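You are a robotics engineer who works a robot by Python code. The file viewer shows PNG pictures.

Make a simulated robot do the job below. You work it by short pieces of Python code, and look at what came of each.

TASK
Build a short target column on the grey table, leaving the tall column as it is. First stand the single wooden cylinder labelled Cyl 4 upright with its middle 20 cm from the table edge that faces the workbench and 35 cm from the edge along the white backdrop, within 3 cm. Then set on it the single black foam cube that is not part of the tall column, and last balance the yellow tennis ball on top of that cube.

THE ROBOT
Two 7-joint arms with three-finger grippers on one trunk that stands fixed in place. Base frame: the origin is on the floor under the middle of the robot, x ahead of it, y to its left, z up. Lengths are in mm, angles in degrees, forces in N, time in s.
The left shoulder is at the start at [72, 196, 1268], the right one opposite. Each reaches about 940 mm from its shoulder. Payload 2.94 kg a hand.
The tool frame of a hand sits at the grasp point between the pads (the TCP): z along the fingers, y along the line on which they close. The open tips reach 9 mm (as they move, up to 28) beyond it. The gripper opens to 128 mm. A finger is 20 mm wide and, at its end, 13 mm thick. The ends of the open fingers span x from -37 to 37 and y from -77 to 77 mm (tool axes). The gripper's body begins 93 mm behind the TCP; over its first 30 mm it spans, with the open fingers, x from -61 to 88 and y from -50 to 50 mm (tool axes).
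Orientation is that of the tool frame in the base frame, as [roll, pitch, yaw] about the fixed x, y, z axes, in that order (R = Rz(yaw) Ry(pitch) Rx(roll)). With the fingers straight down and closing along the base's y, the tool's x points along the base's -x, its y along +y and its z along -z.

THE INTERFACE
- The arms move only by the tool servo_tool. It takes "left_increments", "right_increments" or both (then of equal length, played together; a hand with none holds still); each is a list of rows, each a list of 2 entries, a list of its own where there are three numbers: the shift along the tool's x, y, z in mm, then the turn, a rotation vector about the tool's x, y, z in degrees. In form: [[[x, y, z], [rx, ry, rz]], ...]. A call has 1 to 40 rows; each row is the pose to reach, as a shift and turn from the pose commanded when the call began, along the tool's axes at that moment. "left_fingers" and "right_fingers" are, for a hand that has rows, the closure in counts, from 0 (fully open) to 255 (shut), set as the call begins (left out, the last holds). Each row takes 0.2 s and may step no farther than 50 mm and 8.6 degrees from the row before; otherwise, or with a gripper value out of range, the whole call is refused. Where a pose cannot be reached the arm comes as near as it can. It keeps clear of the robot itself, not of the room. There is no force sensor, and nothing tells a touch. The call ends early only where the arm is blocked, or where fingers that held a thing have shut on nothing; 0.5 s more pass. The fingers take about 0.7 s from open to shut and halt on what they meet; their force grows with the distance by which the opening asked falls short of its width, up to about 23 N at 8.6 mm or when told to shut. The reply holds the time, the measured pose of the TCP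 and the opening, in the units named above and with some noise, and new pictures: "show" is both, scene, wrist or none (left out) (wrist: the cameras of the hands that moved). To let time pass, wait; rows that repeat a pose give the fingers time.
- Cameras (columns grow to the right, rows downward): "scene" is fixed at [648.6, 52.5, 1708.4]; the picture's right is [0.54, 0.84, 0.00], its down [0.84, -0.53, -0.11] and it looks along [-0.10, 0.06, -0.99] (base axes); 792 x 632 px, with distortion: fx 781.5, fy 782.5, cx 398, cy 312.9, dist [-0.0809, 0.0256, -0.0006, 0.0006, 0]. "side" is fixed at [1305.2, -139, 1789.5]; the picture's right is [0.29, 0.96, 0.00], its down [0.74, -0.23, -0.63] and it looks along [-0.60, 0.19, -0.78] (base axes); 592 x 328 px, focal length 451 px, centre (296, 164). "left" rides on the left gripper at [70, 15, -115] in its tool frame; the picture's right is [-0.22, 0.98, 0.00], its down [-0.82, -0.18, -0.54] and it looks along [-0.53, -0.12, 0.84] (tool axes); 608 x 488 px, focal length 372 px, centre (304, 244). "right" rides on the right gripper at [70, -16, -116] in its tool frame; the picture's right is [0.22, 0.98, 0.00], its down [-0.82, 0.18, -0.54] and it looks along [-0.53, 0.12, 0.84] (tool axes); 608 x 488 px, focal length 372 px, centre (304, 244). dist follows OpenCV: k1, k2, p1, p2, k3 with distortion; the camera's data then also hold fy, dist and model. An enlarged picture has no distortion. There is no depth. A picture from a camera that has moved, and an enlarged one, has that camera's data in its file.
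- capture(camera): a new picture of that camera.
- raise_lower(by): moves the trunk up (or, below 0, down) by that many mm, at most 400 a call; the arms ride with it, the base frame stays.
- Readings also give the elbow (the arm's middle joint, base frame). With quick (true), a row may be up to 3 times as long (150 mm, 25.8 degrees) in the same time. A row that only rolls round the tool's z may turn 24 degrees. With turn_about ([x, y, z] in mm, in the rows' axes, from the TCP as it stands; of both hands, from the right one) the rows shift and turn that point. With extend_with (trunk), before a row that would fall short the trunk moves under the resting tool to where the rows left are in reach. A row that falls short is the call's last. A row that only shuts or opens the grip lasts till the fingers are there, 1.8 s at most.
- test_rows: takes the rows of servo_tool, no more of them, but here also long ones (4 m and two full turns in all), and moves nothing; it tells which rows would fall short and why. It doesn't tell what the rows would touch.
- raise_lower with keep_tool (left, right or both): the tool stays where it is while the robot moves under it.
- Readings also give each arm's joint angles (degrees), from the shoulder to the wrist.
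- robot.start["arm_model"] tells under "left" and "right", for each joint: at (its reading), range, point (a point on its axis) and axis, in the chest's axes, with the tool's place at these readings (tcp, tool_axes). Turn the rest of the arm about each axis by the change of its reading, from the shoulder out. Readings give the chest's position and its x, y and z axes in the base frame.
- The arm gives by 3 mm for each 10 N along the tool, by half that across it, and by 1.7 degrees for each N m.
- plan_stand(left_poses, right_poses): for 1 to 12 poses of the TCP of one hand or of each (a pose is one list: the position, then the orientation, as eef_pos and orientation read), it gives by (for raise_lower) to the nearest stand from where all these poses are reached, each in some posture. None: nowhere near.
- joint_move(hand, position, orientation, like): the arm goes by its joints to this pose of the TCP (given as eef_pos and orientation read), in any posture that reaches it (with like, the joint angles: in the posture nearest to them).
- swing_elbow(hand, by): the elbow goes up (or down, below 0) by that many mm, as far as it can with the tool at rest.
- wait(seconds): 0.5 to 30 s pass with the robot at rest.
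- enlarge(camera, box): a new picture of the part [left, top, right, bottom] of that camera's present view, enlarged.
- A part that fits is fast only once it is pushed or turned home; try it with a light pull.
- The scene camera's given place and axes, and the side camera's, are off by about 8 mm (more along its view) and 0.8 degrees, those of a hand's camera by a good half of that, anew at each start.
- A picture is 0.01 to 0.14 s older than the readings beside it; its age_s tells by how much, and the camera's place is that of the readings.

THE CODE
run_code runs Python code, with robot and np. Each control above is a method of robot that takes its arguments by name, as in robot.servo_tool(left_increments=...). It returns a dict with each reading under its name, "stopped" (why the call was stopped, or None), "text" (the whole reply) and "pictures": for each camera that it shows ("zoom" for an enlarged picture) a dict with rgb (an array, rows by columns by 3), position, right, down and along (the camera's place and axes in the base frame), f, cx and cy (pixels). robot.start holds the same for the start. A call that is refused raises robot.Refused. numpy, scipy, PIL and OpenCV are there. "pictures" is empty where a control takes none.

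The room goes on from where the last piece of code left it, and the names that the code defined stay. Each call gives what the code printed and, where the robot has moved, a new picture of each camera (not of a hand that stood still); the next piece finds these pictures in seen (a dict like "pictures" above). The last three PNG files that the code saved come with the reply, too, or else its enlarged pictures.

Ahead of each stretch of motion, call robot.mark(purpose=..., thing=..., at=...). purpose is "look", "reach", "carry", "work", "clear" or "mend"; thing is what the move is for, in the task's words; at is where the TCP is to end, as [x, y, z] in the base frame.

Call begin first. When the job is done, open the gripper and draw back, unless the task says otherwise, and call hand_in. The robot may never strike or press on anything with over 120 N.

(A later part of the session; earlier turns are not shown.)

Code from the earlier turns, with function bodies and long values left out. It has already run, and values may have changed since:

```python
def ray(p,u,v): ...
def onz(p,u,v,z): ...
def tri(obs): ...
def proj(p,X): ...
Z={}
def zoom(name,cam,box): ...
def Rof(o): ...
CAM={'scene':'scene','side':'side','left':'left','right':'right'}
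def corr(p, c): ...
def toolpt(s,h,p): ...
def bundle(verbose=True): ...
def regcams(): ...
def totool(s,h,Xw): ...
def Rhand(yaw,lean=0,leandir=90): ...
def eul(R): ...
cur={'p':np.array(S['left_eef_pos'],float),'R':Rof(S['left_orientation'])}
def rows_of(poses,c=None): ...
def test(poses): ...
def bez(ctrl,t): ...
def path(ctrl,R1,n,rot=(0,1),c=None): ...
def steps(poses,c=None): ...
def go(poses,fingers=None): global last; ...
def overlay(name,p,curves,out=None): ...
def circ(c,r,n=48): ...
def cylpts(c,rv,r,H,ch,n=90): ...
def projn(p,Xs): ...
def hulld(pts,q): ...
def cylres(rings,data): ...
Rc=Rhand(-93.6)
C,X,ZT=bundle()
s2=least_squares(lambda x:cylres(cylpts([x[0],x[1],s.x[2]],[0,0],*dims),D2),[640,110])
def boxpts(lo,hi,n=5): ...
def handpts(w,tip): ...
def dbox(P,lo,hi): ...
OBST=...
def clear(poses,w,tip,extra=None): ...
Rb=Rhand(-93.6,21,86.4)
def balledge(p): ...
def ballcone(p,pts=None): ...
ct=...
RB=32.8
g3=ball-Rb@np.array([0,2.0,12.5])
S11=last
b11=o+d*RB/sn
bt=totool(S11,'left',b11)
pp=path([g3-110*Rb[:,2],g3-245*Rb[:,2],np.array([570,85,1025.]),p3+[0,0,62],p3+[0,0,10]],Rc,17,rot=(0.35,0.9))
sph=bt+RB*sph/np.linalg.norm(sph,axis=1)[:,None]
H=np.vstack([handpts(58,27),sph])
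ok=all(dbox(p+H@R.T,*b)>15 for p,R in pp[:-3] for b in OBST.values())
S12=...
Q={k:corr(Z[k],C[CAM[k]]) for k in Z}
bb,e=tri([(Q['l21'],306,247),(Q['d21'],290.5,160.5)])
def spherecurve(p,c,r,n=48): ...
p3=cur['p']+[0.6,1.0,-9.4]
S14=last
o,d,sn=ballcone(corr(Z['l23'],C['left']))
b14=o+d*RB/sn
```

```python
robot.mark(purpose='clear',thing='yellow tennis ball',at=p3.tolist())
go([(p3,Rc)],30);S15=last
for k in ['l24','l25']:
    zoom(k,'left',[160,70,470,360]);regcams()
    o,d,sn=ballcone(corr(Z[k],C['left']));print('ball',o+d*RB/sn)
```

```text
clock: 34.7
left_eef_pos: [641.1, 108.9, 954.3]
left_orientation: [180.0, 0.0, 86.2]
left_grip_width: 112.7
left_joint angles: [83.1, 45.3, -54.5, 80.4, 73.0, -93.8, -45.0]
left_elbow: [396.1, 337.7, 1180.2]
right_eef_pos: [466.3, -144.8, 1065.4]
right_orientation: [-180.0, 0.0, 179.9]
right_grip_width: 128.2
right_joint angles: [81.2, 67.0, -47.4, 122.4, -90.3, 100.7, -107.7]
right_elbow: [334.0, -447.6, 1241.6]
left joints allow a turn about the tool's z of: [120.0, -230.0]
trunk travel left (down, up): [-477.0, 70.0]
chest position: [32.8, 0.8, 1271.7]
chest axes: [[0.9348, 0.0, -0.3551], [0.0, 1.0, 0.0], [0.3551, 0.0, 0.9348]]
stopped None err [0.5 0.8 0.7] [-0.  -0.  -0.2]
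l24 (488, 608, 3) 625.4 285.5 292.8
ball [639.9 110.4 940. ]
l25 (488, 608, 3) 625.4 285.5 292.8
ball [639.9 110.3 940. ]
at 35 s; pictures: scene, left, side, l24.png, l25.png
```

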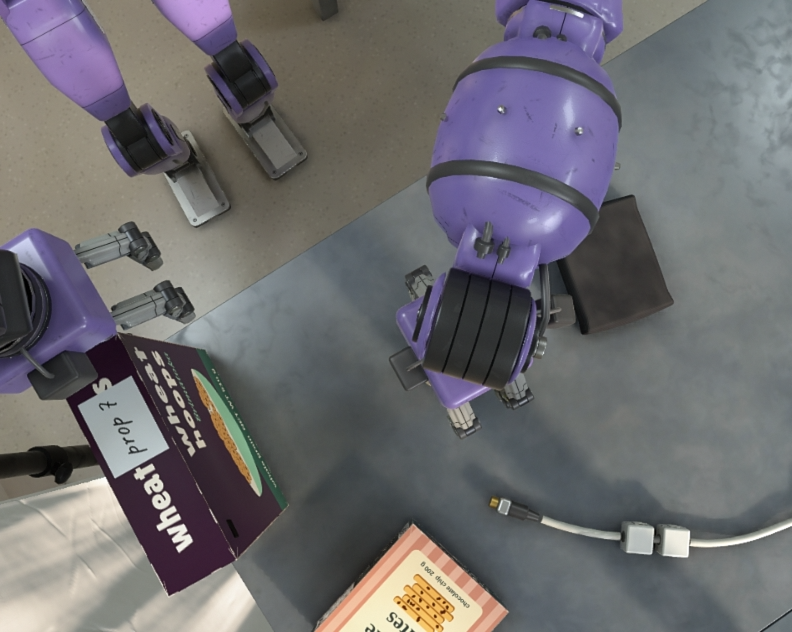

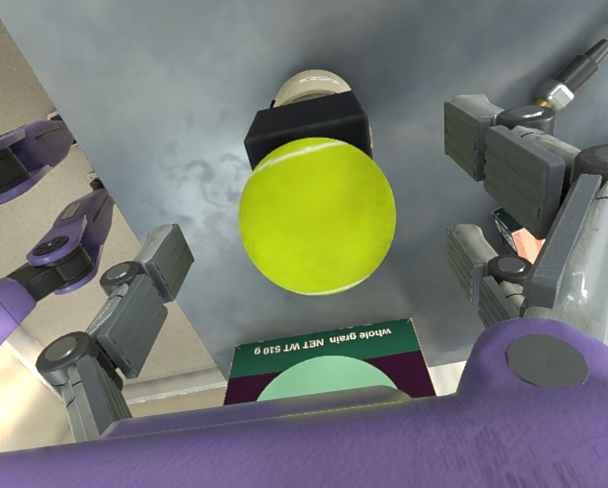

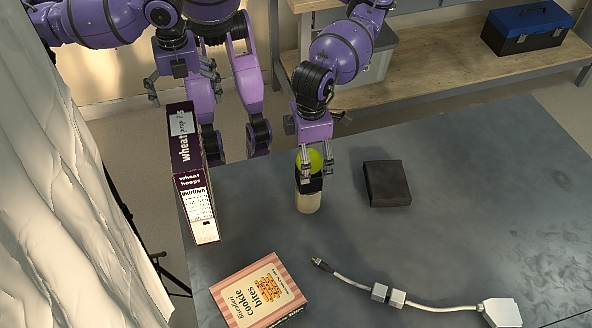

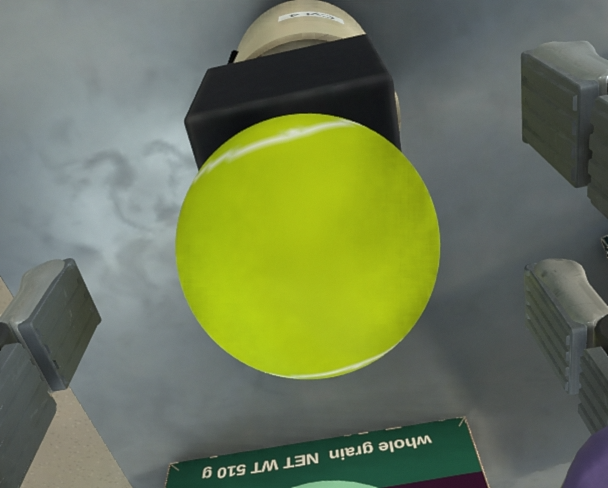

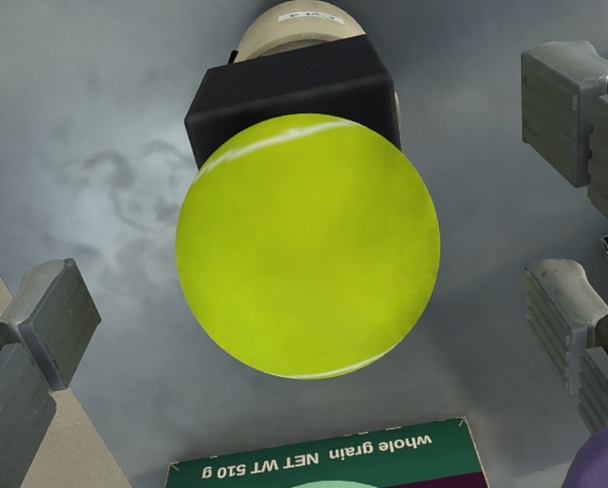

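```python
p0=cur['p'].copy();pe=np.array([610,290,1045.])
pp=path([p0+[0,0,60],p0+[2,30,100],pe],Rc,11)
t=test(pp);print(steps(pp),t,[np.round(p).tolist() for p,_ in pp])
if 'every row' in t:
    robot.mark(purpose='clear',thing='yellow tennis ball',at=pe.tolist())
    go(pp,0)
    zoom('s26','scene',[380,290,520,400]);zoom('d26','side',[245,125,375,220]);regcams()
    def ballnow(ks):
        A=np.zeros((3,3));b=np.zeros(3)
        for k in ks:
            o,d,sn=ballcone(corr(Z[k],C[CAM[k]]));M=np.eye(3)-np.outer(d,d);A+=M;b+=M@o
        return np.linalg.solve(A,b)
    print(ballnow(['s26','d26']))
```

```text
(np.float64(32.19001667961715), np.float64(1.0129527913211083e-14)) every row is in reach [[641.0, 108.0, 959.0], [641.0, 110.0, 974.0], [640.0, 116.0, 996.0], [639.0, 132.0, 1018.0], [635.0, 159.0, 1033.0], [630.0, 190.0, 1042.0], [624.0, 220.0, 1045.0], [619.0, 248.0, 1046.0], [614.0, 270.0, 1046.0], [611.0, 285.0, 1045.0], [610.0, 290.0, 1045.0]]
clock: 37.2
left_eef_pos: [610.0, 290.5, 1045.4]
left_orientation: [179.9, 0.0, 86.1]
left_grip_width: 127.5
left_joint angles: [78.3, 68.9, -45.3, 89.5, 83.5, -98.3, -57.7]
left_elbow: [324.2, 463.5, 1237.2]
right_eef_pos: [466.2, -144.7, 1065.5]
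right_orientation: [-180.0, 0.0, 179.9]
right_grip_width: 128.2
right_joint angles: [81.2, 67.0, -47.3, 122.5, -90.3, 100.8, -107.7]
right_elbow: [335.1, -448.1, 1239.7]
left joints allow a turn about the tool's z of: [110.0, -230.0]
trunk travel left (down, up): [-477.0, 70.0]
chest position: [32.9, 1.0, 1271.2]
chest axes: [[0.9345, -0.0001, -0.356], [0.0, 1.0, -0.0001], [0.356, 0.0001, 0.9345]]
stopped None err [0.  0.5 0.4] [-0.  -0.1 -0.3]
s26 (632, 792, 3) 4407.5 101.8 134.5
d26 (328, 592, 3) 1555.7 247.7 134.7
[640.3 107.8 941.3]
at 37 s; pictures: scene, left, side, s26.png, d26.png
```

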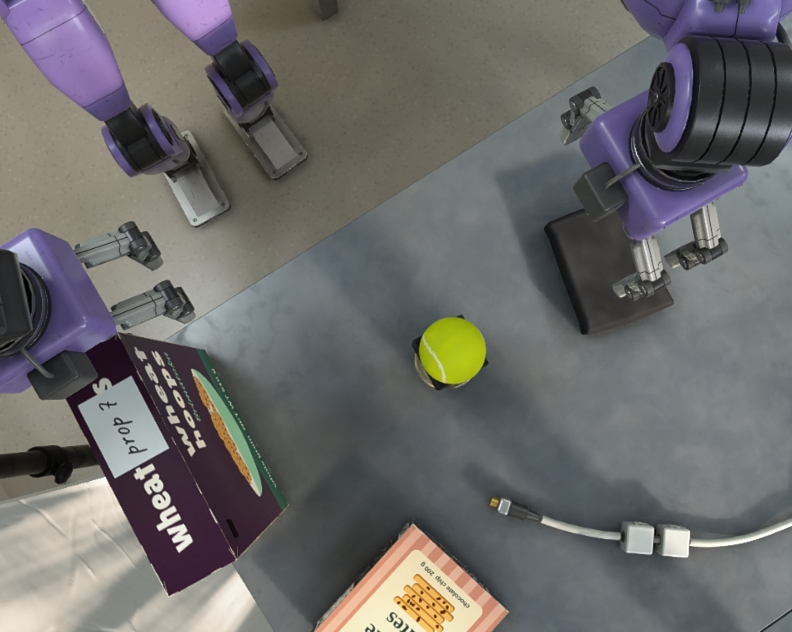

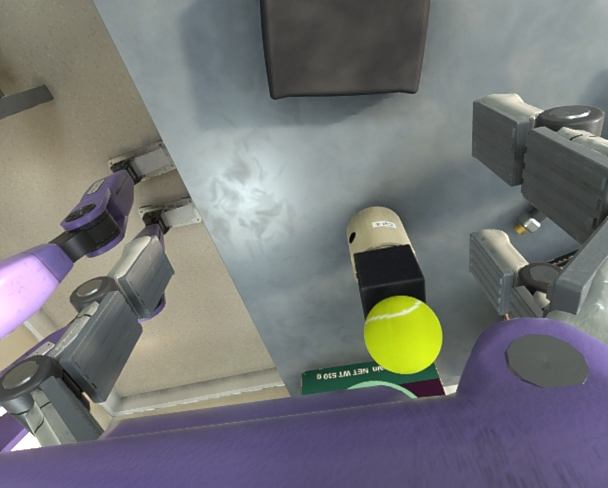

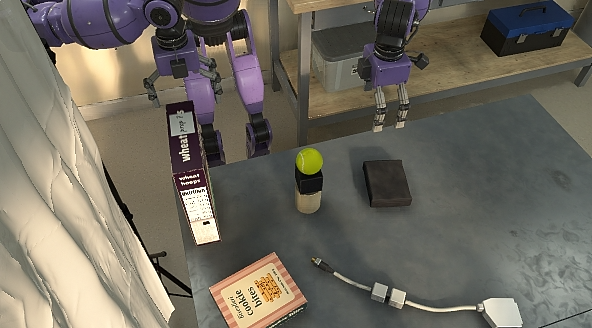

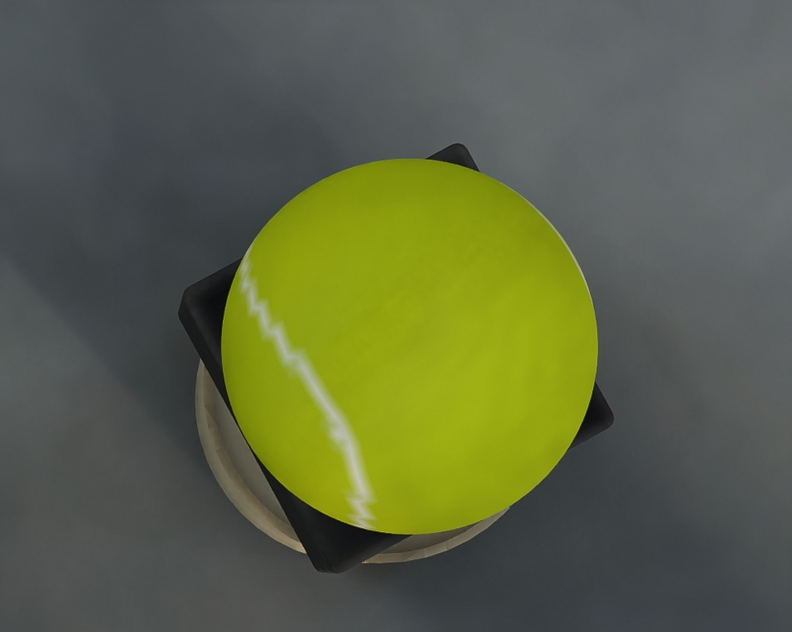

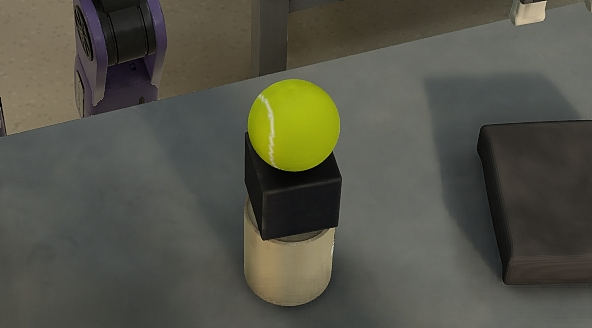

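```python
robot.wait(seconds=3)
zoom('s27','scene',[380,290,520,400]);zoom('d27','side',[245,125,375,220]);regcams()
print(ballnow(['s26','d26']).round(2).tolist(),ballnow(['s27','d27']).round(2).tolist())
print('cylinder from edges',s2.x[0]-440,s2.x[1]+236.5)
```

```text
s27 (632, 792, 3) 4407.5 101.8 134.5
d27 (328, 592, 3) 1555.7 247.7 134.7
[640.28, 107.78, 941.25] [640.28, 107.78, 941.25]
cylinder from edges 203.32879418858533 343.7909930755263
at 40 s; pictures: scene, side, s27.png, d27.png
```

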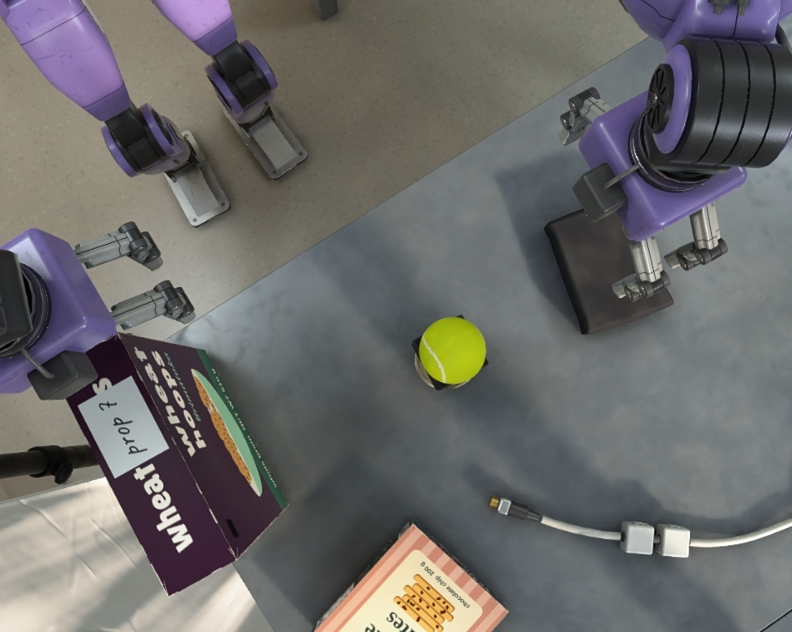

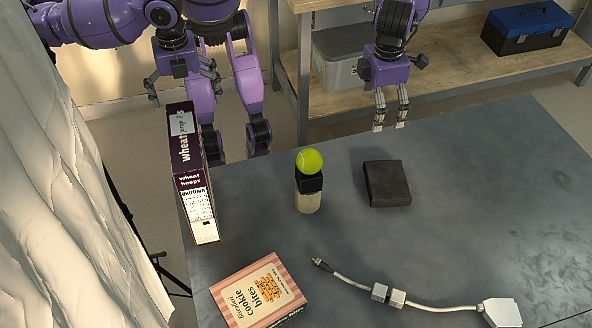

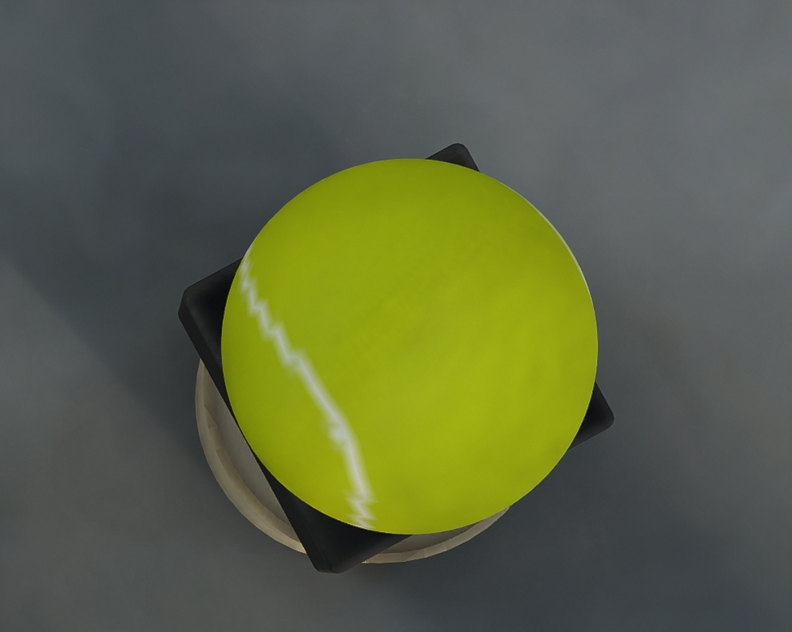

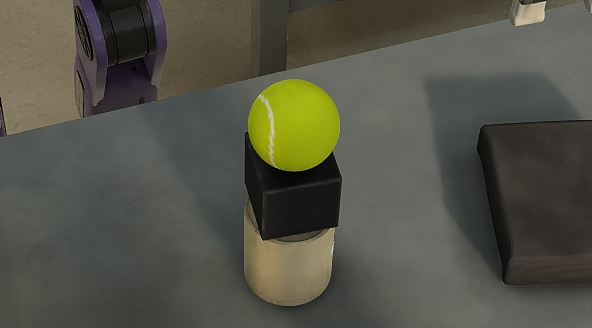

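Request:
hand_in()

```text
Handed in.
```

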